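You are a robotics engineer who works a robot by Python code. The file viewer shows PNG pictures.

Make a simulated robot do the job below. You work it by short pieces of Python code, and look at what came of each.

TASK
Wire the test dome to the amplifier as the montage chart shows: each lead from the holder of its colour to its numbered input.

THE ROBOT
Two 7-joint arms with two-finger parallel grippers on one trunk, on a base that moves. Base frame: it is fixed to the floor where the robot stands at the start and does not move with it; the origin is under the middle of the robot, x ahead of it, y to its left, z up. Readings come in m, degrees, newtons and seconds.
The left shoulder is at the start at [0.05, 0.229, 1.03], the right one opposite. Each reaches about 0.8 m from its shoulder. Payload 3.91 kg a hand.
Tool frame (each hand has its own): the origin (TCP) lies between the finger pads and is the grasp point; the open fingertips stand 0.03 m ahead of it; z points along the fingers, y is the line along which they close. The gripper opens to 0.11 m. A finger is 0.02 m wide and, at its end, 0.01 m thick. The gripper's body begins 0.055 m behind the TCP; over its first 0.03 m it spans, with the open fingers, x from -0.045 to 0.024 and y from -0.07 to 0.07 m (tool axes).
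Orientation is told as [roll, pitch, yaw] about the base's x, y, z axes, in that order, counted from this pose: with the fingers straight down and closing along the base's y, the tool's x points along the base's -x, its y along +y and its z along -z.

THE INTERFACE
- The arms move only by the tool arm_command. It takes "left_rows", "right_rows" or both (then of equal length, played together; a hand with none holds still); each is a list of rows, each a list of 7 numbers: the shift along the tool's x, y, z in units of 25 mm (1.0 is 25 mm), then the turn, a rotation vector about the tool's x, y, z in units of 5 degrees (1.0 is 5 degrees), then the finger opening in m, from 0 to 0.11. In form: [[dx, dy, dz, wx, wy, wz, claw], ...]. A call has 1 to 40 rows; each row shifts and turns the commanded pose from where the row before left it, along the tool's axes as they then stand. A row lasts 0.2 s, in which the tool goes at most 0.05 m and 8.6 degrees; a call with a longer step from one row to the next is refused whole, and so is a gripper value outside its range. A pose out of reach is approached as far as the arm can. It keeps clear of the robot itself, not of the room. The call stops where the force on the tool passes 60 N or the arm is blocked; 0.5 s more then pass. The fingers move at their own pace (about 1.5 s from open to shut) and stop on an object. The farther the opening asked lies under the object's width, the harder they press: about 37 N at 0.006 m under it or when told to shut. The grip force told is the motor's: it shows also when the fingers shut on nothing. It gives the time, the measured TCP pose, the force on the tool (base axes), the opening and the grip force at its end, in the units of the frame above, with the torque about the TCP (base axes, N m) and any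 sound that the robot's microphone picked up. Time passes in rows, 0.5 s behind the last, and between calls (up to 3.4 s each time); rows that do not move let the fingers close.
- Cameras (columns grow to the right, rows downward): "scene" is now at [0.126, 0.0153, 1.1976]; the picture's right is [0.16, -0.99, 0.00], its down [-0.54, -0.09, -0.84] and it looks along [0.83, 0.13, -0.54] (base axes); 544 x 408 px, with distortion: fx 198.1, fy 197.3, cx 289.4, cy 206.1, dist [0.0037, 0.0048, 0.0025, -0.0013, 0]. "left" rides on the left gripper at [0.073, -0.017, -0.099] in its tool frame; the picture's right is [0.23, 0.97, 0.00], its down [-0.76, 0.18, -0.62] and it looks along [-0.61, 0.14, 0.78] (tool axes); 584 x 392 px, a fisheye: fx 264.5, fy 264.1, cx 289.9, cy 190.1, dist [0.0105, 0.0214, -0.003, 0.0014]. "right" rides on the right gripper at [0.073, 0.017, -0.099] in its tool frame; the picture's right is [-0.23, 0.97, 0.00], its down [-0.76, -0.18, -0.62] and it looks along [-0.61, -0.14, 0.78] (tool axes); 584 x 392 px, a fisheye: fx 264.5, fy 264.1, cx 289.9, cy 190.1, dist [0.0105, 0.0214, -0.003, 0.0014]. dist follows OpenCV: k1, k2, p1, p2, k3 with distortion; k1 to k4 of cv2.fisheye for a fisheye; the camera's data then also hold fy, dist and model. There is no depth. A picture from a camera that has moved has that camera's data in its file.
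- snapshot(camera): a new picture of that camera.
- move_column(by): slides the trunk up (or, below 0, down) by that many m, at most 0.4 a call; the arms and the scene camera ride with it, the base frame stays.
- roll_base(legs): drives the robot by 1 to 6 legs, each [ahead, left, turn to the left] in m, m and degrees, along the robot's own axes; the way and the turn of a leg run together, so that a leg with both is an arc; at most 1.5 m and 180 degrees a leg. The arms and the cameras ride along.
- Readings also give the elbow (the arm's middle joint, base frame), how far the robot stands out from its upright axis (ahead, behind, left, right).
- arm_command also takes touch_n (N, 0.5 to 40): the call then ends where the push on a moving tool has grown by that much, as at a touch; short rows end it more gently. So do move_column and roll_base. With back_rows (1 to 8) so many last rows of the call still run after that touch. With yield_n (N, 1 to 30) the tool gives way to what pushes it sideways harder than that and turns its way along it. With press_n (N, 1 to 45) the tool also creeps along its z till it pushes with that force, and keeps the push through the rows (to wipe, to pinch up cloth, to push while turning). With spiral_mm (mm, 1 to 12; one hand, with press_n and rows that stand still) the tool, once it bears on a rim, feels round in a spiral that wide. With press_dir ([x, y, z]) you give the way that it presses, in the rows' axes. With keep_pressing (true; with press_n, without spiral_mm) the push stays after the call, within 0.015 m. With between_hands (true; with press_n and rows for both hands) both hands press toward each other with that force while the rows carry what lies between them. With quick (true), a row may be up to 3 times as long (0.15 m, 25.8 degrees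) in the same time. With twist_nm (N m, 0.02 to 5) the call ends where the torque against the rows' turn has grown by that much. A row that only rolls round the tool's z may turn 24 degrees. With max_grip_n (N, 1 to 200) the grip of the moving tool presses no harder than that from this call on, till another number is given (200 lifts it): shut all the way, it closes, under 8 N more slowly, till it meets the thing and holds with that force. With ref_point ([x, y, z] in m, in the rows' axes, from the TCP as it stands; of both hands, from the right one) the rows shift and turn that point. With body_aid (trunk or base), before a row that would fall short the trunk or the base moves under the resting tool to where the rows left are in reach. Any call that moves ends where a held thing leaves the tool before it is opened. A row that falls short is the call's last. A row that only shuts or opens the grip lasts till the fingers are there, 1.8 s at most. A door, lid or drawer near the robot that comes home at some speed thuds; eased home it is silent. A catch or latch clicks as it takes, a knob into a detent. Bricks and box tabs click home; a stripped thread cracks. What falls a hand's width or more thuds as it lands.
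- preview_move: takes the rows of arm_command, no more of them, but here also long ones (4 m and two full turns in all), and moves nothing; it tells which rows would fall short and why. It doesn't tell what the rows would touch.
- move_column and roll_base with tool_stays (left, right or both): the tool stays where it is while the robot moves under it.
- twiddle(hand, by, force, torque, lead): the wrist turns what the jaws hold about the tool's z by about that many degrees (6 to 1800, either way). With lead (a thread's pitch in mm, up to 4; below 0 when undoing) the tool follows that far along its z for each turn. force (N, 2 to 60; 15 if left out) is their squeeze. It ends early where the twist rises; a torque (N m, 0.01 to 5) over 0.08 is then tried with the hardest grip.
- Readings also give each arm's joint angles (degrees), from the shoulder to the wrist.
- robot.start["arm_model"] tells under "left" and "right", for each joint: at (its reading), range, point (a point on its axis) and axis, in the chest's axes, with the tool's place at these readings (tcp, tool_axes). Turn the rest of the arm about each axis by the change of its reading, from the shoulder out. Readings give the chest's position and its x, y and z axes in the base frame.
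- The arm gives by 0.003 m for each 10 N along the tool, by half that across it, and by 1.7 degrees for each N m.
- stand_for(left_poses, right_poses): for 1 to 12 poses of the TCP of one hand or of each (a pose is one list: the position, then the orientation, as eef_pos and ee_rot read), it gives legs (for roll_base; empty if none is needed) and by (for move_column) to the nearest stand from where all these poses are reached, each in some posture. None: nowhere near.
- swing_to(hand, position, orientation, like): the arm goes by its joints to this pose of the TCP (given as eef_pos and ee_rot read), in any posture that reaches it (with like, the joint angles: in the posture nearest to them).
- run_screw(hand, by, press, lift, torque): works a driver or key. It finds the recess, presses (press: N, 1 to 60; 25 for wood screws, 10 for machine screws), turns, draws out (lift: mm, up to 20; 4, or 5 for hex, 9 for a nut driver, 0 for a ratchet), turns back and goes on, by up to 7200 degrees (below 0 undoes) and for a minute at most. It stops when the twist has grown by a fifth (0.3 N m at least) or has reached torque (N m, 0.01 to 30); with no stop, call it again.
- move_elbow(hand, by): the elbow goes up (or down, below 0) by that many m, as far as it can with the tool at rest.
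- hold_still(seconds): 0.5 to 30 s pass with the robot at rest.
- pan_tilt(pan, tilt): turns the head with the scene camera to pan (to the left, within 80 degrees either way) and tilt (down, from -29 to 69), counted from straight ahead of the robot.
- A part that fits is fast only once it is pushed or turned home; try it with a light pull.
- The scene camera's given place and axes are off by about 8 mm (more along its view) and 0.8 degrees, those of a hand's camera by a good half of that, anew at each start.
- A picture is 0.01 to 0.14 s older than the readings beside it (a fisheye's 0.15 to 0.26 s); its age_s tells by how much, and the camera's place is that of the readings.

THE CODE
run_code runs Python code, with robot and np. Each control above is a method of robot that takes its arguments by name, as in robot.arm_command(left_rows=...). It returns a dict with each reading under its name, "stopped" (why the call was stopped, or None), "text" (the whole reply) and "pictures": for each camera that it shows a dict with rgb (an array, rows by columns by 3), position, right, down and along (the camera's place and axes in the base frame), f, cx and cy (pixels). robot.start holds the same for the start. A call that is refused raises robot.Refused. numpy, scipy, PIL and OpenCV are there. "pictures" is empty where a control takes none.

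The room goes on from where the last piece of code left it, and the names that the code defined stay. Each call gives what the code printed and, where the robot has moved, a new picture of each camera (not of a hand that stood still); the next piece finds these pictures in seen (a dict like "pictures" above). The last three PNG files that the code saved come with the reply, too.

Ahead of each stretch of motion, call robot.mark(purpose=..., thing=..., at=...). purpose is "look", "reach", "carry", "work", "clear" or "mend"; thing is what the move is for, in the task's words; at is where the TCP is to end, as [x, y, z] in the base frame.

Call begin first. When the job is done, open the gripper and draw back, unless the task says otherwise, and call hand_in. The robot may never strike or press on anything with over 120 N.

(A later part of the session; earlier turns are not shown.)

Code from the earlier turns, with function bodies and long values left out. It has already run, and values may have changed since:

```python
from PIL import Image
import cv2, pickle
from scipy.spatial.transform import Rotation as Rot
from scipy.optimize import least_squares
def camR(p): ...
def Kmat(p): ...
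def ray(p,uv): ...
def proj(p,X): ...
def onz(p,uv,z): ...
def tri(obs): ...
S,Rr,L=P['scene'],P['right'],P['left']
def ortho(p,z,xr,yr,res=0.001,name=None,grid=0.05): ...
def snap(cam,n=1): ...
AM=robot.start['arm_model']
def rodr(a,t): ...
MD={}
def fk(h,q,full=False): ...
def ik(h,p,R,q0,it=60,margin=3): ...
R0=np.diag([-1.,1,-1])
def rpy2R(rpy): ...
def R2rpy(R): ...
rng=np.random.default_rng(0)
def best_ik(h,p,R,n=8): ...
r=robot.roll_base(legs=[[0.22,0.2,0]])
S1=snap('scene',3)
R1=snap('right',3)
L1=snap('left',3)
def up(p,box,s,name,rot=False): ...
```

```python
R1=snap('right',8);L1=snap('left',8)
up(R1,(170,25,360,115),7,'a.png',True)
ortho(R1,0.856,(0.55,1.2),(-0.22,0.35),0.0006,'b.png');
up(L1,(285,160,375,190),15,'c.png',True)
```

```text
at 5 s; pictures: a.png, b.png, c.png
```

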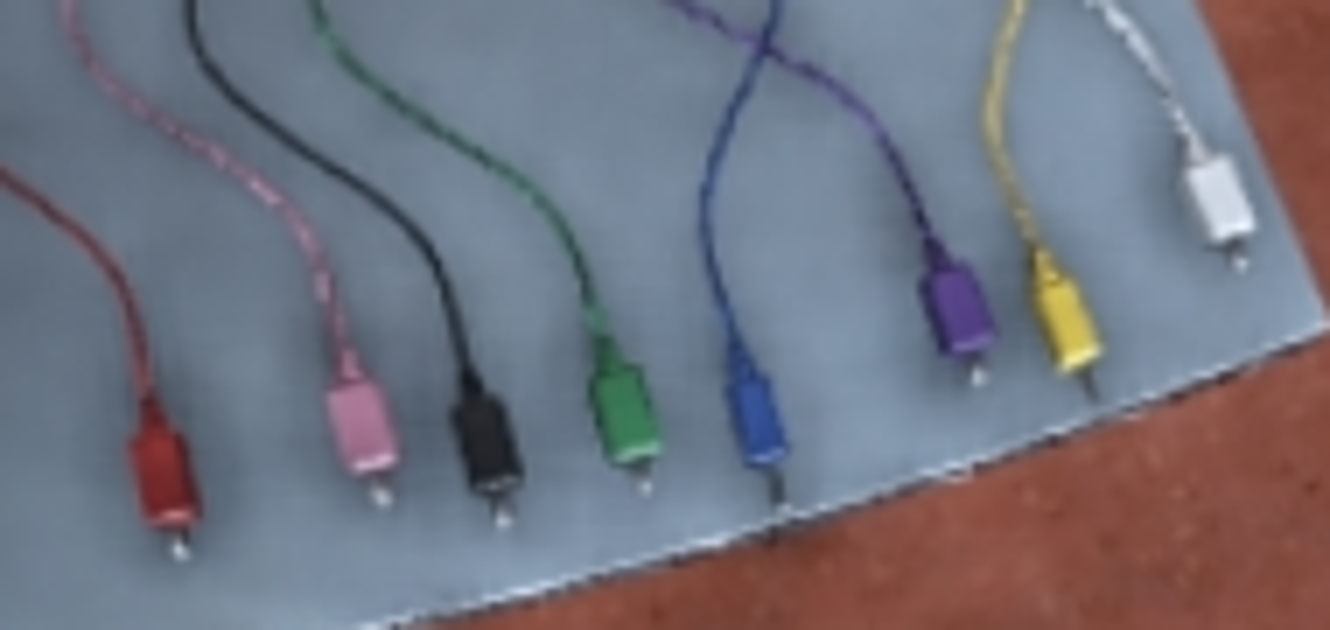

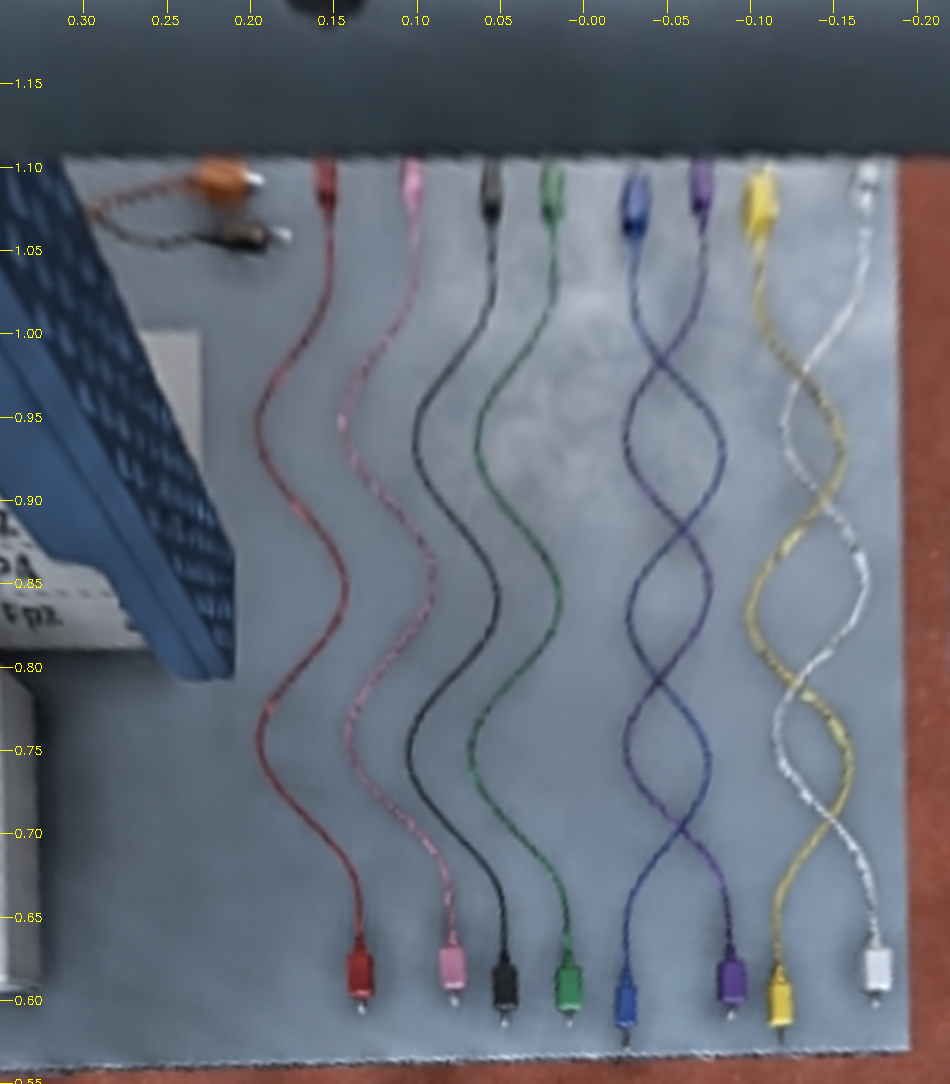

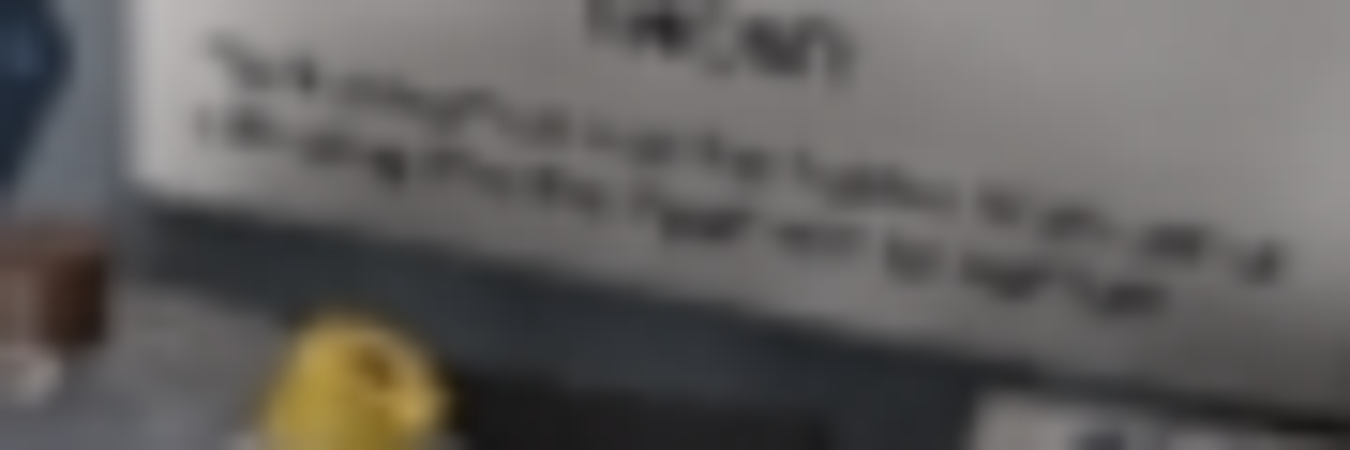

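```python
def toolcam(h,p):
    s=1 if h=='right' else -1
    q=dict(p); 
    r=robot.start; Rt=rpy2R(r[h+'_ee_rot']); pt=np.array(r[h+'_eef_pos']); p0=r['pictures'][h]
    q['position']=Rt.T@(p0['position']-pt)
    for k in ('right','down','along'): q[k]=Rt.T@p0[k]
    return q
for h,p in (('right',R1),('left',L1)):
    q=toolcam(h,p); print(h,q['position'],q['right'],q['down'],q['along'])
def planeview(p,o,eu,ev,ur,vr,res,name=None,grid=0.01):
    us=np.arange(ur[0],ur[1],res); vs=np.arange(vr[1],vr[0],-res)
    U,V=np.meshgrid(us,vs)
    X=np.array(o)+U.reshape(-1,1)*np.array(eu)+V.reshape(-1,1)*np.array(ev)
    uv=proj(p,X).astype(np.float32)
    im=np.ascontiguousarray(cv2.remap(p['rgb'],uv[:,0].reshape(U.shape),uv[:,1].reshape(U.shape),cv2.INTER_CUBIC))
    if grid:
        for u in np.arange(np.ceil(ur[0]/grid)*grid,ur[1],grid):
            c=int(round((u-ur[0])/res)); cv2.line(im,(c,0),(c,8),(255,255,0),1); cv2.putText(im,'%d'%round(u*1000),(c-10,20),0,0.35,(255,255,0),1)
            for v in np.arange(np.ceil(vr[0]/grid)*grid,vr[1],grid):
                r_=int(round((vr[1]-v)/res)); cv2.circle(im,(c,r_),1,(255,255,0),-1)
        for v in np.arange(np.ceil(vr[0]/grid)*grid,vr[1],grid):
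            r_=int(round((vr[1]-v)/res)); cv2.putText(im,'%d'%round(v*1000),(2,r_+4),0,0.35,(255,255,0),1)
    if name: Image.fromarray(im).save(name)
    return im
ims=[]
for h,p in (('right',R1),('left',L1)):
    q=toolcam(h,p)
    for sy in (1,-1): ims.append(planeview(q,[0,sy*0.055,0],[1,0,0],[0,0,1],(-0.04,0.04),(-0.07,0.045),0.00022))
Image.fromarray(np.hstack(ims)).save('a.png')
ortho(R1,0.852,(0.66,1.02),(-0.19,0.0),0.0003,'b.png');
```

```text
right [ 0.074   0.0157 -0.101 ] [-0.228   0.9736 -0.0008] [-0.7614 -0.1788 -0.6231] [-0.6069 -0.1415  0.7821]
left [ 0.0747 -0.0161 -0.0973] [0.2297 0.9733 0.0002] [-0.7605  0.1796 -0.624 ] [-0.6073  0.1432  0.7815]
at 5 s; pictures: a.png, b.png
```

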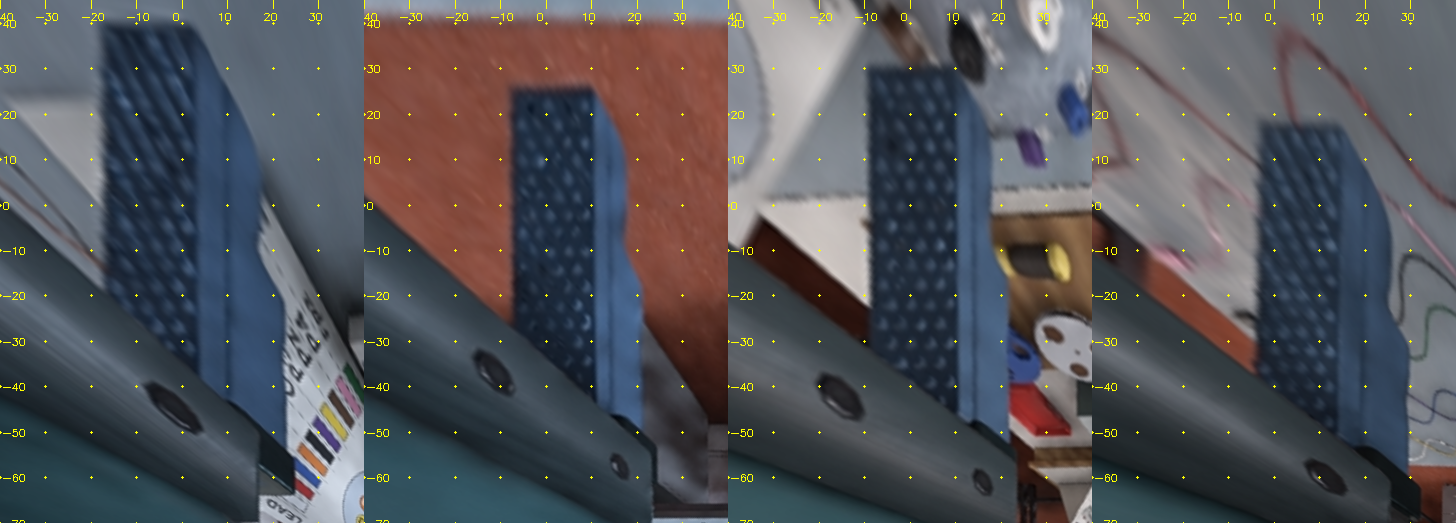

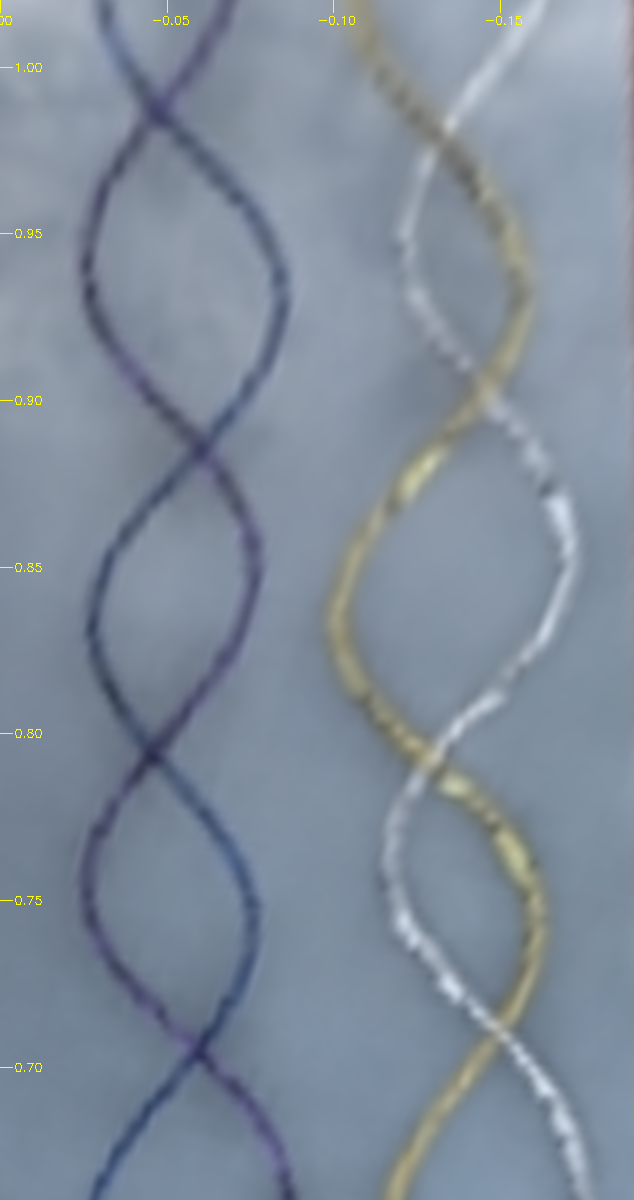

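```python
r1=robot.snapshot(camera='right')
print(r1.keys())
print(r1['text'])
for h,p in (('right',R1),('left',L1)):
    Rt=rpy2R(r[h+'_ee_rot']); pt=np.array(r[h+'_eef_pos'])
    print(h,p['position'],Rt.T@(p['position']-pt),Rt.T@p['right'],Rt.T@p['down'],Rt.T@p['along'])
print({k:v for k,v in S1.items() if k!='rgb'})
S1=snap('scene',6)
def zoom(p,box,s,name=None,step=10,pts=None):
    im=Image.fromarray(p['rgb']).crop(box); im=np.array(im.resize((int(im.width*s),int(im.height*s)),Image.BICUBIC))
    if step:
        for u in range(int(np.ceil(box[0]/step)*step),box[2],step):
            c=int((u-box[0]+0.5)*s); cv2.line(im,(c,0),(c,8),(255,255,0),1); cv2.putText(im,str(u),(c-12,20),0,0.4,(255,255,0),1)
        for v in range(int(np.ceil(box[1]/step)*step),box[3],step):
            c=int((v-box[1]+0.5)*s); cv2.line(im,(0,c),(8,c),(255,255,0),1); cv2.putText(im,str(v),(10,c+4),0,0.4,(255,255,0),1)
    if pts is not None:
        for uv in np.array(pts).reshape(-1,2):
            c=(int(round((uv[0]-box[0]+0.5)*s)),int(round((uv[1]-box[1]+0.5)*s))); cv2.drawMarker(im,c,(0,255,255),cv2.MARKER_CROSS,7,1)
    if name: Image.fromarray(im).save(name)
    return im
def unz(box,s,c): return np.array(c,float)/s+np.array(box[:2])-0.5
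zoom(S1,(100,220,280,320),8,'a.png');
zoom(R1,(420,10,584,130),8,'b.png');
zoom(L1,(240,65,420,180),8,'c.png');
```

```text
dict_keys(['stopped', 'text', 'taken', 'pictures'])
taken
right [0.5329 0.0643 1.3725] [ 0.0729  0.0155 -0.0984] [-0.2257  0.9742  0.0005] [-0.7624 -0.1764 -0.6226] [-0.6064 -0.1408  0.7825]
left [0.4521 0.3595 1.421 ] [ 0.0738 -0.0176 -0.0991] [0.228  0.9736 0.0026] [-0.7601  0.1796 -0.6245] [-0.6084  0.1405  0.781 ]
{'position': array([0.3443, 0.2195, 1.348 ]), 'right': array([ 0.1625, -0.9867, -0.0005]), 'down': array([-0.5369, -0.088 , -0.839 ]), 'along': array([ 0.8278,  0.1366, -0.5441]), 'f': 198.1, 'cx': 289.4, 'cy': 206.1, 'fy': 197.3, 'dist': array([ 0.0037,  0.0048,  0.0025, -0.0013,  0.    ]), 'model': 'radial', 'age_s': 0.026}
at 5 s; pictures: a.png, b.png, c.png
```

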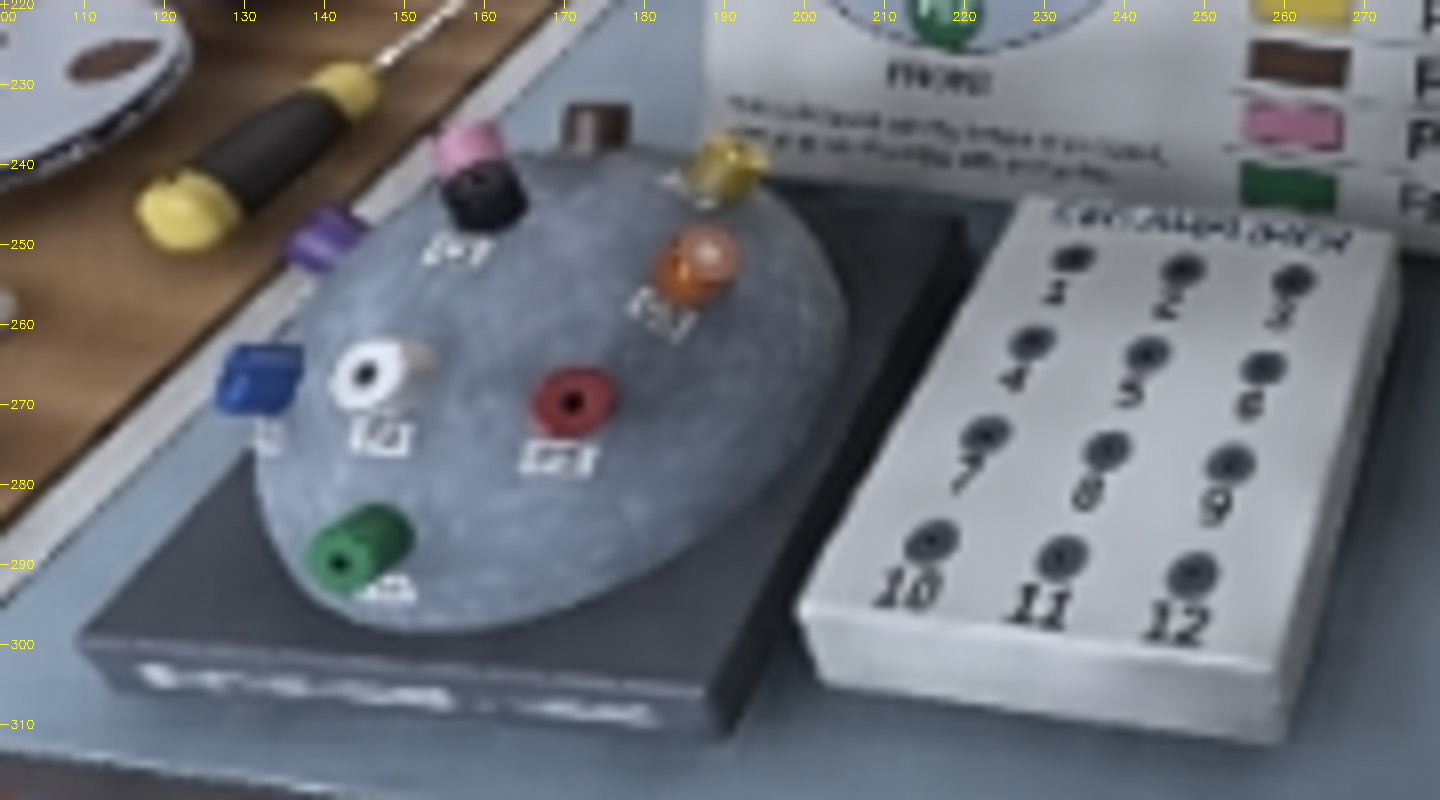

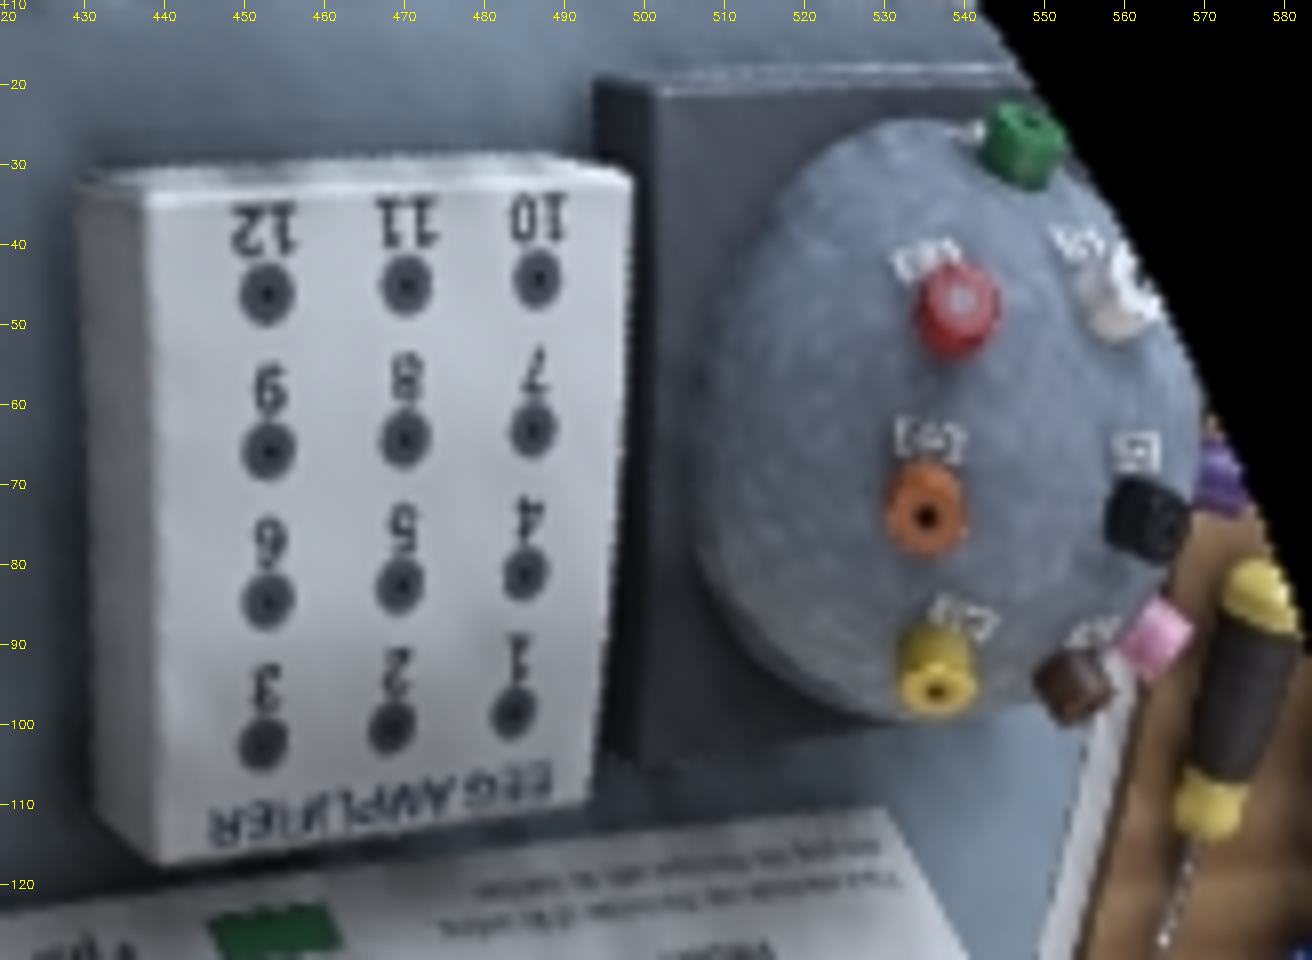

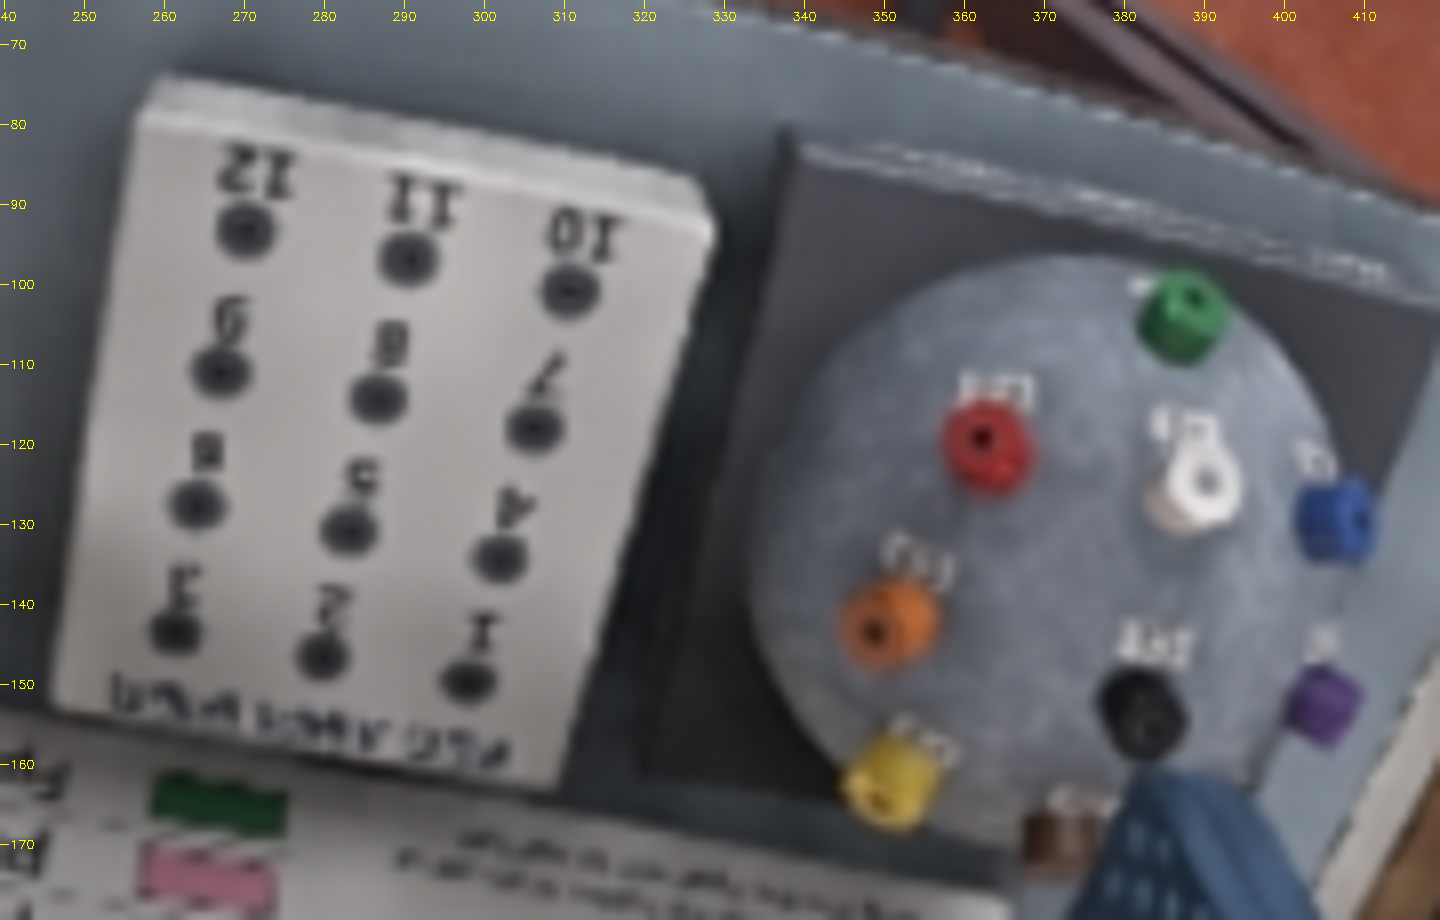

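```python
a=zoom(Rr,(530,140,584,220),7); b=zoom(L,(320,205,400,285),7)
Image.fromarray(np.hstack([a,b])).save('a.png')
ims=[zoom(R1,(170,150,220,200),7),zoom(R1,(370,110,420,160),7),zoom(L1,(150,110,200,160),7),zoom(L1,(355,150,405,200),7)]
Image.fromarray(np.hstack(ims)).save('b.png')
zoom(S1,(320,300,530,390),7,'c.png');
```

```text
at 5 s; pictures: a.png, b.png, c.png
```

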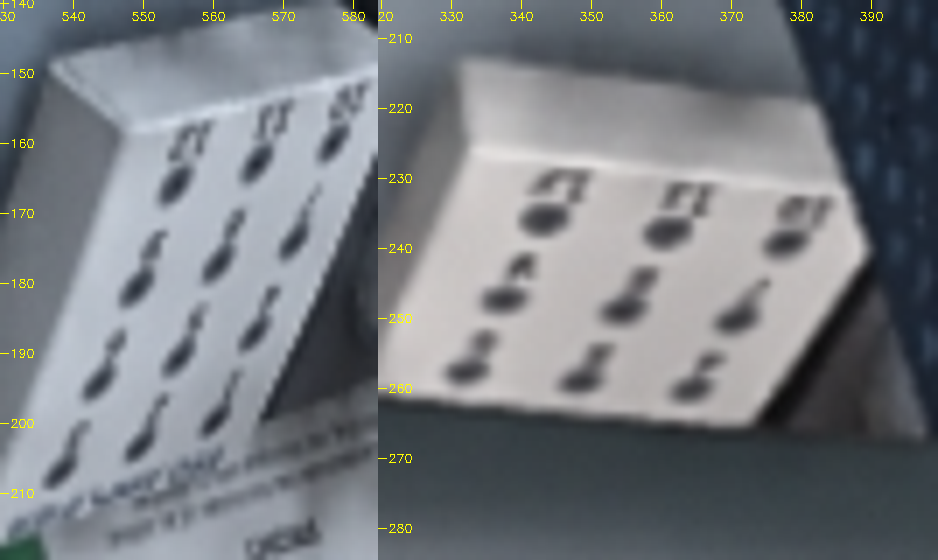

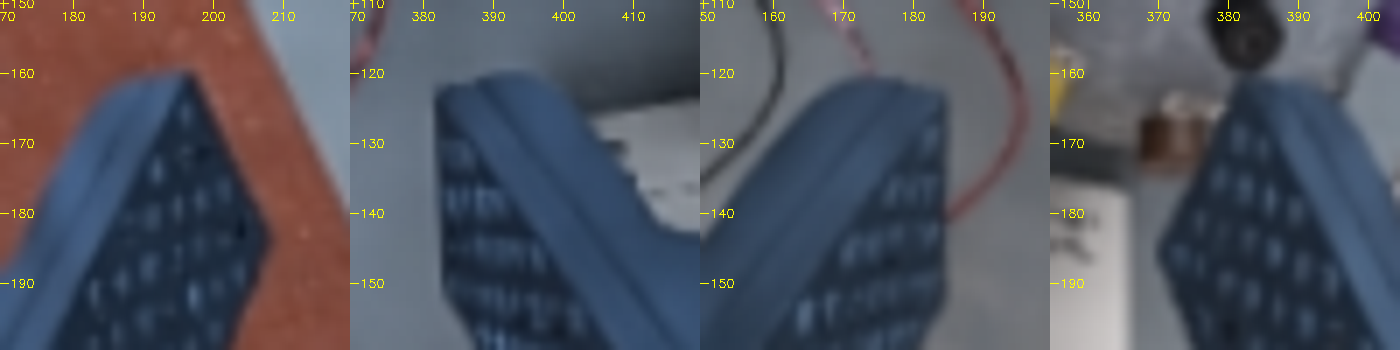

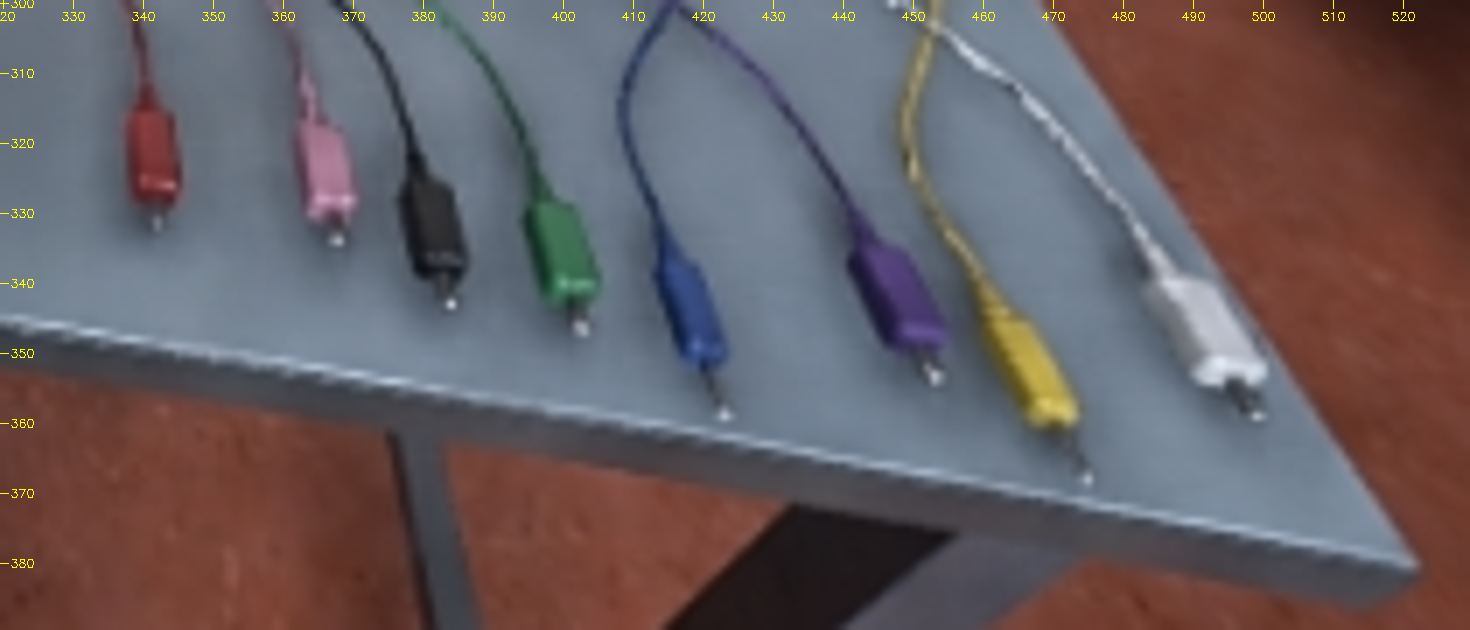

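```python
PIC={'S0':('scene',S),'R0':('right',Rr),'L0':('left',L),'S1':('scene',S1),'R1':('right',R1),'L1':('left',L1)}
OBS=[]  # (pic,name,uv,sigma)
def addobs(pic,box,s,d,sig=0.4):
    for k,c in d.items(): OBS.append((pic,k,unz(box,s,c),sig))
addobs('S1',(100,220),8,{1:(1074,258),2:(1183,269),3:(1293,280),4:(1032,343),5:(1147,355),6:(1263,368),7:(986,435),8:(1107,451),9:(1230,465),10:(931,541),11:(1063,557),12:(1193,574)},0.3)
addobs('R1',(420,10),8,{12:(267,294),11:(407,285),10:(537,279),9:(269,451),8:(406,439),7:(533,430),6:(268,601),5:(400,585),4:(525,575),3:(263,745),2:(392,727),1:(513,713)},0.3)
addobs('L1',(240,65),8,{12:(246,231),11:(409,260),10:(570,291),9:(221,372),8:(378,399),7:(535,428),6:(197,505),5:(349,531),4:(500,559),3:(175,634),2:(323,657),1:(468,681)},0.3)
addobs('R0',(530,140),7,{12:(176,186),11:(256,163),10:(332,144),9:(137,287),8:(218,264),7:(293,243),6:(99,382),5:(178,357),4:(254,334),3:(61,472),2:(141,445),1:(217,420)},0.5)
addobs('L0',(320,205),7,{k:(v[0]-378,v[1]) for k,v in {12:(545,220),11:(667,232),10:(786,243),9:(504,299),8:(623,311),7:(736,320),6:(465,372),5:(581,381),4:(691,389)}.items()},0.5)
addobs('S1',(100,220),8,{'h_white':(366,374),'h_red':(573,402),'h_green':(339,564),'h_black':(478,183),'h_orange':(707,252),'h_yellow':(736,151)})
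addobs('R1',(420,10),8,{'h_green':(1030,119),'h_red':(961,300),'h_orange':(927,515),'h_yellow':(936,691),'h_black':(1163,527)})
addobs('L1',(240,65),8,{'h_green':(1193,299),'h_red':(982,437),'h_white':(1207,482),'h_orange':(875,632),'h_yellow':(878,802),'h_black':(1147,718)})
addobs('S0',(85,135),12,{'h_white':(402,363),'h_red':(654,416),'h_green':(366,573)})
addobs('R1',(170,25),7,{'n_'+k:(1330-v[0],630-v[1]) for k,v in dict(red=(165,478),pink=(363,427),black=(487,443),green=(625,415),blue=(756,420),purple=(957,310),yellow=(1066,322),white=(1220,200)).items()},0.6)
addobs('S1',(320,300),7,{'n_'+k:v for k,v in dict(red=(154,157),pink=(326,172),black=(433,228),green=(562,251),blue=(691,312),purple=(898,298),yellow=(1028,370),white=(1208,335)).items()},0.6)
addobs('S0',(240,130),7,{'n_'+k:v for k,v in dict(red=(238,552),pink=(370,555),black=(441,585),green=(535,592),blue=(621,612),purple=(783,607),yellow=(860,638),white=(1005,620)).items()},0.6)
addobs('R0',(280,130),6,{'n_'+k:v for k,v in dict(white=(182,395),yellow=(359,310),purple=(464,327),blue=(663,255),red=(1122,215)).items()},0.6)
addobs('L0',(140,150),4,{'n_'+k:v for k,v in dict(green=(172,157),black=(242,171),pink=(299,203),red=(404,210)).items()},0.6)
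addobs('S1',(320,300),7,{'tc':(1418,568)},0.7);addobs('S0',(240,130),7,{'tc':(1096,720)},0.7);addobs('R0',(280,130),6,{'tc':(68,275)},0.7)
FING=[('right',[0.01,-0.055,0.03],unz((170,150),7,(190,72))),('right',[-0.01,-0.055,0.03],unz((170,150),7,(272,238))),
('right',[0.01,0.055,0.03],unz((370,110),7,(436-350,88))),('right',[-0.01,0.055,0.03],unz((370,110),7,(441-350,291))),
('left',[0.01,-0.055,0.03],unz((150,110),7,(946-700,92))),('left',[-0.01,-0.055,0.03],unz((150,110),7,(946-700,297))),
('left',[0.01,0.055,0.03],unz((355,150),7,(1240-1050,80))),('left',[-0.01,0.055,0.03],unz((355,150),7,(1157-1050,252)))]
def orthon(M):
    U,_,Vt=np.linalg.svd(M); return U@Vt
MNT={'right':(np.array([0.0735,0.0165,-0.099]),orthon(np.array([[-0.2275,0.9737,0.0],[-0.7612,-0.178,-0.6235],[-0.607,-0.142,0.7818]]).T))}
Fm=np.diag([1,-1,1.]); MNT['left']=(Fm@MNT['right'][0],Fm@MNT['right'][1]@np.diag([-1,1,1.]))
print(MNT['left'])
CAL={c:np.zeros(6) for c in ('scene','right','left')}
def corr(p,c,cal=None):
    e=(CAL if cal is None else cal)[c]; q=dict(p); R=camR(p)
    q['position']=p['position']+R@e[:3]; R=R@Rot.from_rotvec(e[3:]).as_matrix()
    q['right'],q['down'],q['along']=R.T
    return q
def tcam(h,cal=None,p=None):
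    q=dict(PIC['R1' if h=='right' else 'L1'][1] if p is None else p); q['position']=MNT[h][0]; q['right'],q['down'],q['along']=MNT[h][1].T
    return corr(q,h,cal)
def tcp_from(p,h):
    R=orthon(camR(p))@MNT[h][1].T; return p['position']-R@MNT[h][0],R
def ampholes(a):
    c,s=np.cos(a[3]),np.sin(a[3]); out={}
    for n in range(1,13):
        u=(1.5-(n-1)//3)*a[4]; v=(1-(n-1)%3)*a[5]
        out[n]=np.array([a[0]+c*u-s*v,a[1]+s*u+c*v,a[2]])
    return out
AMP=np.array([0.695,0.40,0.89,0,0.04,0.04]); PT={}
def bundle(verbose=True):
    global AMP,PT,CAL
    names=sorted({o[1] for o in OBS if isinstance(o[1],str)})
    for n in names:
        if n not in PT: PT[n]=tri([(corr(PIC[o[0]][1],PIC[o[0]][0]),o[2]) for o in OBS if o[1]==n])[0]
    cams=['scene','right','left']
    x0=np.r_[np.concatenate([CAL[c] for c in cams]),AMP,np.concatenate([PT[n] for n in names])]
    by={}
    for o in OBS: by.setdefault(o[0],[]).append(o)
    def unpack(x):
        cal={c:x[6*i:6*i+6] for i,c in enumerate(cams)}; pts=ampholes(x[18:24])
        for i,n in enumerate(names): pts[n]=x[24+3*i:27+3*i]
        return cal,pts
    def res(x,det=False):
        cal,pts=unpack(x); out=[]
        for k,os in by.items():
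            q=corr(PIC[k][1],PIC[k][0],cal); e=proj(q,[pts[o[1]] for o in os]).reshape(-1,2)-np.array([o[2] for o in os])
            if det: print(k,len(os),'rms %.2f'%np.sqrt((e**2).mean()),'mean',e.mean(0).round(2),[(o[1],ee.round(1).tolist()) for o,ee in zip(os,e) if np.abs(ee).max()>3*o[3]])
            out.append((e/np.array([o[3] for o in os])[:,None]).ravel())
        for h,X,uv in FING:
            e=proj(tcam(h,cal),X)-uv
            if det: print(h,X,e.round(1))
            out.append(e/0.7)
        for c in cams:
            k=1 if c=='scene' else 0.55
            out.append(cal[c][:3]/(0.006*k)); out.append(cal[c][3:]/(np.radians(0.6)*k))
        return np.concatenate(out)
    sol=least_squares(res,x0,loss='soft_l1',f_scale=2,x_scale=0.001)
    cal,pts=unpack(sol.x); CAL={c:cal[c].copy() for c in cams}; AMP=sol.x[18:24].copy(); PT.update(pts)
    if verbose:
        res(sol.x,True)
        for c in cams: print(c,CAL[c][:3]*1000,np.degrees(CAL[c][3:]))
        print('amp',AMP)
        for n in names: print(n,PT[n])
bundle()
```

```text
(array([ 0.0735, -0.0165, -0.099 ]), array([[ 0.2276, -0.7613, -0.6071],
       [ 0.9737,  0.178 ,  0.1419],
       [-0.    , -0.6235,  0.7818]]))
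S1 27 rms 0.19 mean [0.04 0.03] []
R1 25 rms 0.15 mean [0.06 0.02] []
L1 18 rms 0.16 mean [ 0.02 -0.04] []
R0 18 rms 0.26 mean [-0.22 -0.07] []
L0 13 rms 0.23 mean [-0.16  0.18] []
S0 12 rms 0.29 mean [-0.32 -0.05] []
right [0.01, -0.055, 0.03] [-0.4 -0.5]
right [-0.01, -0.055, 0.03] [0.4 1.5]
right [0.01, 0.055, 0.03] [-0.6 -1. ]
right [-0.01, 0.055, 0.03] [0.3 0.6]
left [0.01, -0.055, 0.03] [ 0.3 -0.2]
left [-0.01, -0.055, 0.03] [0.4 2.3]
left [0.01, 0.055, 0.03] [ 0.3 -2.4]
left [-0.01, 0.055, 0.03] [-0.7  0.1]
scene [ 0.3009  6.5025 13.3585] [-0.2828  0.3516 -0.3323]
right [ 2.0206  1.3575 -2.872 ] [ 0.8266 -0.1655 -0.1589]
left [ 3.6733 -2.7058  5.1325] [-0.1682 -0.4677  1.0018]
amp [0.6833 0.4053 0.8935 0.0209 0.0399 0.0419]
h_black [0.665  0.601  0.9807]
h_green [0.5725 0.5951 0.9218]
h_orange [0.6701 0.5336 0.9562]
h_red [0.616  0.5445 0.948 ]
h_white [0.6068 0.5987 0.9613]
h_yellow [0.7205 0.5543 0.9516]
n_black [0.6009 0.0486 0.8549]
n_blue [ 0.5894 -0.0239  0.8579]
n_green [0.5999 0.0103 0.8558]
n_pink [0.6116 0.0804 0.8591]
n_purple [ 0.6033 -0.0867  0.8586]
n_red [0.6073 0.136  0.8572]
n_white [ 0.6099 -0.1735  0.8583]
n_yellow [ 0.591  -0.1165  0.8565]
tc [ 0.5642 -0.1977  0.8497]
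at 5 s; pictures: none, as the robot has not moved
```

```python
def C(k): return corr(PIC[k][1],PIC[k][0])
H=np.array([PT['h_'+c] for c in ('black','green','orange','red','white','yellow')])
sol=least_squares(lambda x:np.r_[np.linalg.norm(H-x[:3],axis=1)-x[3]],[0.666,0.601,0.875,0.105]); DC=sol.x[:3]; DR=sol.x[3]; print(sol.x,sol.fun)
def unit(v): v=np.array(v,float); return v/np.linalg.norm(v)
def onsph(p,uv,c,rad,far=False):
    d=ray(p,uv);o=p['position']-c;b=d@o;disc=max(b*b-o@o+rad*rad,0)
    return p['position']+d*(-b+(1 if far else -1)*np.sqrt(disc))
# middles of the other holders
mid={'blue':[('S1',unz((100,220),8,(260,379))),('L1',unz((240,65),8,(1337,521)))],
'purple':[('S1',unz((100,220),8,(324,238))),('L1',unz((240,65),8,(1324,706)))],
'pink':[('S1',unz((100,220),8,(470,152))),('R1',unz((420,10),8,(1155,638)))],
'brown':[('S1',unz((100,220),8,(597,132))),('R1',unz((420,10),8,(1072,685))),('L1',unz((240,65),8,(1060,843)))]}
HOLD={c:PT['h_'+c].copy() for c in ('black','green','orange','red','white','yellow')}
for c,o in mid.items():
    X,e=tri([(C(k),uv) for k,uv in o]); print(c,X,e,np.linalg.norm(X-DC)); HOLD[c]=DC+unit(X-DC)*DR
def circ(c,n,rad,N=24):
    n=unit(n);a=unit(np.cross(n,[0.3,0.5,0.1]));b=np.cross(n,a);t=np.linspace(0,2*np.pi,N)
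    return c+rad*(np.outer(np.cos(t),a)+np.outer(np.sin(t),b))
def drawlines(im,p,box,s,lines,col=(0,255,255)):
    for l in lines:
        uv=(proj(p,l).reshape(-1,2)-np.array(box[:2])+0.5)*s
        if np.isfinite(uv).all() and np.abs(uv).max()<1e5: cv2.polylines(im,[np.round(uv*16).astype(np.int32)],False,col,1,cv2.LINE_AA,4)
    return im
def domelines():
    ls=[]
    for c,X in HOLD.items():
        n=unit(X-DC); ls+=[circ(X,n,0.0095),circ(X-n*0.015,n,0.0095),circ(X,n,0.002)]
    return ls
for k,box,nm in (('S1',(110,225,215,305),'a.png'),('R1',(495,15,584,110),'b.png'),('L1',(325,90,420,180),'c.png')):
    im=zoom(PIC[k][1],box,10); drawlines(im,C(k),box,10,domelines()); Image.fromarray(im).save(nm)
for c,X in HOLD.items():
    n=unit(X-DC); print(c,X,'polar %.1f az %.1f'%(np.degrees(np.arccos(n[2])),np.degrees(np.arctan2(n[1],n[0]))))
```

```text
[0.666  0.6005 0.8766 0.1038] [ 0.0003  0.0002  0.0003 -0.0002 -0.0004 -0.0003]
blue [0.6141 0.6506 0.9395] [array([-0.1,  0.1]), array([-0.1,  0. ])] 0.09567109773527735
purple [0.6629 0.6673 0.9482] [array([ 0.1, -0. ]), array([ 0.1, -0.1])] 0.09801872959658867
pink [0.7097 0.6527 0.9468] [array([-0.2, -0.3]), array([-0.3, -0.2])] 0.09782712710368673
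brown [0.7191 0.6071 0.9551] [array([-0. , -0.4]), array([-0.4, -0.2]), array([ 0.2, -0.2])] 0.0949646099254346
black [0.665  0.601  0.9807] polar 0.6 az 152.4
green [0.5725 0.5951 0.9218] polar 64.2 az -176.7
orange [0.6701 0.5336 0.9562] polar 40.1 az -86.5
red [0.616  0.5445 0.948 ] polar 46.4 az -131.8
white [0.6068 0.5987 0.9613] polar 35.0 az -178.3
yellow [0.7205 0.5543 0.9516] polar 43.6 az -40.3
blue [0.6097 0.6549 0.9448] polar 48.9 az 136.0
purple [0.6627 0.6713 0.9525] polar 43.0 az 92.7
pink [0.7124 0.6559 0.9511] polar 44.1 az 50.0
brown [0.724  0.6077 0.9624] polar 34.3 az 7.0
at 5 s; pictures: a.png, b.png, c.png
```

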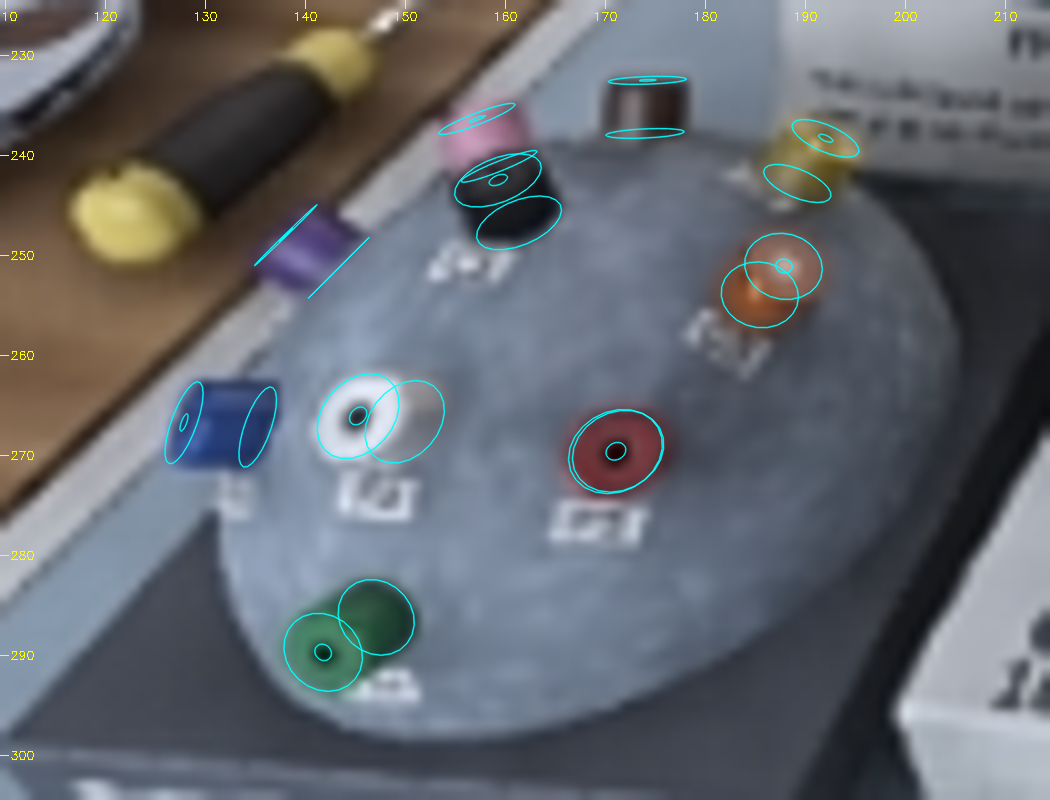

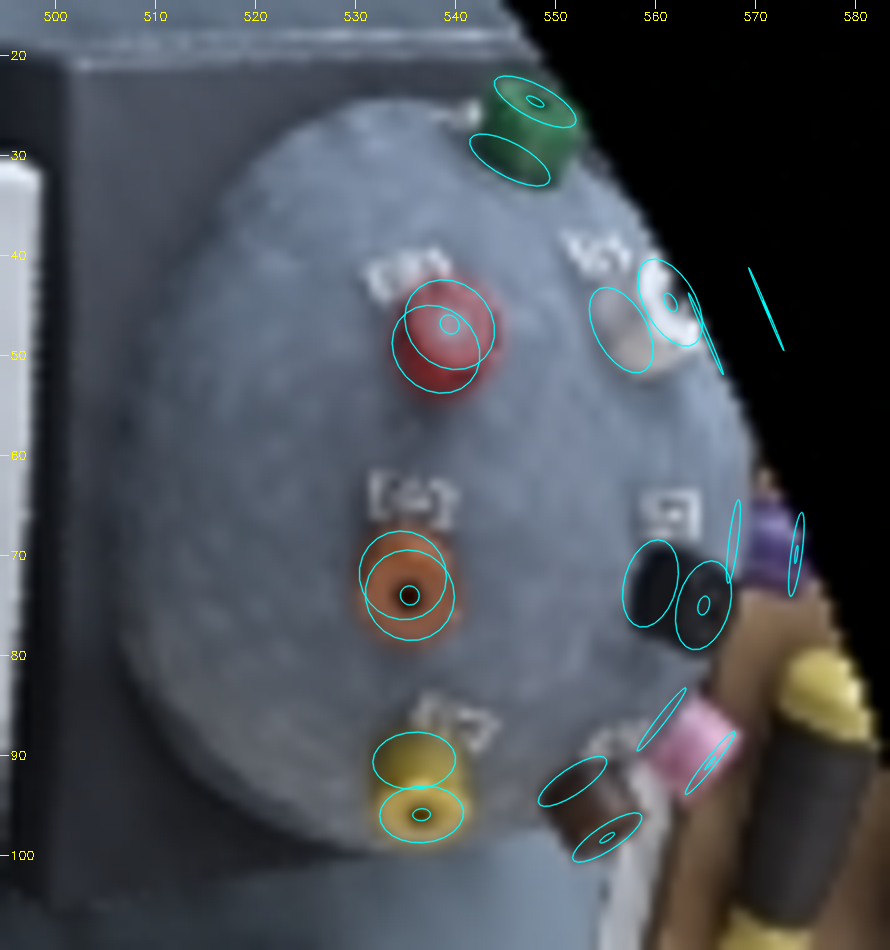

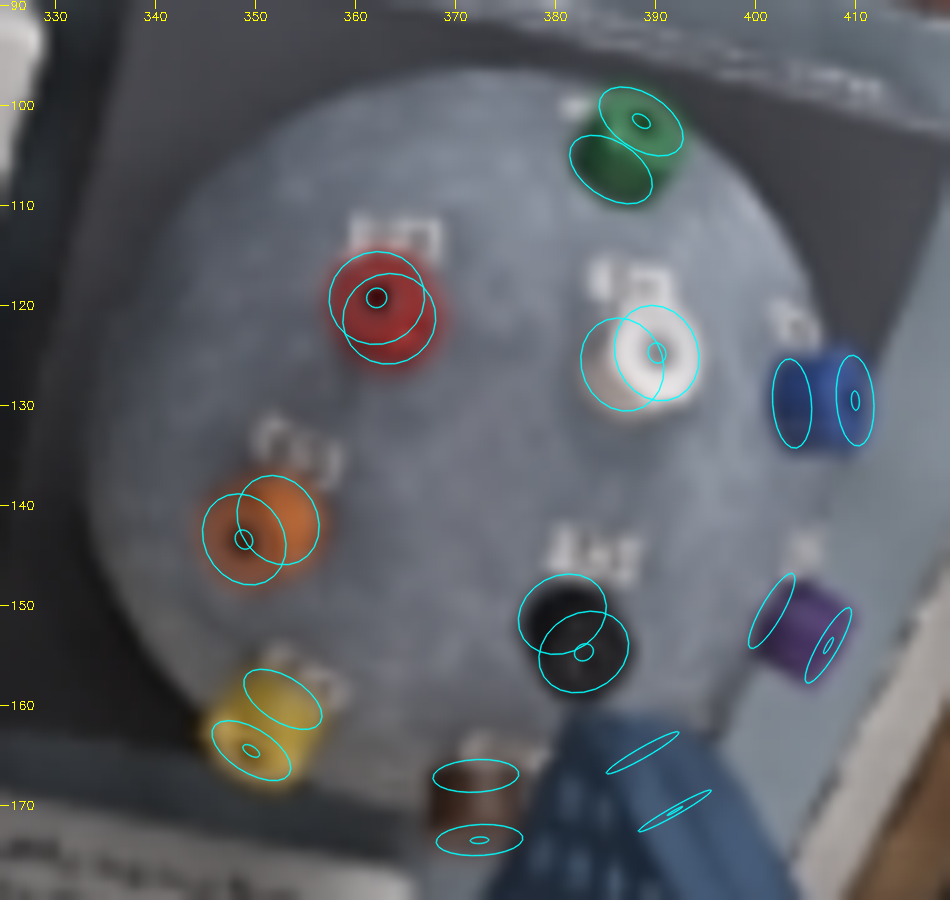

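```python
print('TL',tri([(C('S1'),unz((180,145),8,(98,72))),(C('S0'),unz((80,80),6,(503,103)))]))
print('TR',tri([(C('S1'),unz((180,145),8,(1088,132))),(C('S0'),unz((80,80),6,(1114,120)))]))
print('BR',tri([(C('S1'),unz((180,145),8,(1020,882))),(C('S0'),unz((80,80),6,(1087,598)))]))
print('BL',tri([(C('R1'),unz((420,10),8,(885,808))),(C('L1'),unz((240,65),8,(1008,905)))]))
ortho(C('R1'),0.856,(0.55,1.2),(-0.22,0.35),0.0006,'b.png');
ortho(C('S1'),0.855,(0.5,1.25),(-0.3,0.95),0.001,'a.png');
```

```text
TL (array([0.9549, 0.6547, 1.1126]), [array([-0.2,  0.1]), array([ 0.2, -0. ])])
TR (array([0.9546, 0.2349, 1.1134]), [array([-0.4,  0.3]), array([ 0.3, -0.3])])
BR (array([0.8086, 0.2324, 0.8495]), [array([ 0.2, -0.1]), array([-0.1,  0.1])])
BL (array([0.8052, 0.652 , 0.8543]), [array([0.1, 0.3]), array([ 0. , -0.3])])
at 5 s; pictures: b.png, a.png
```

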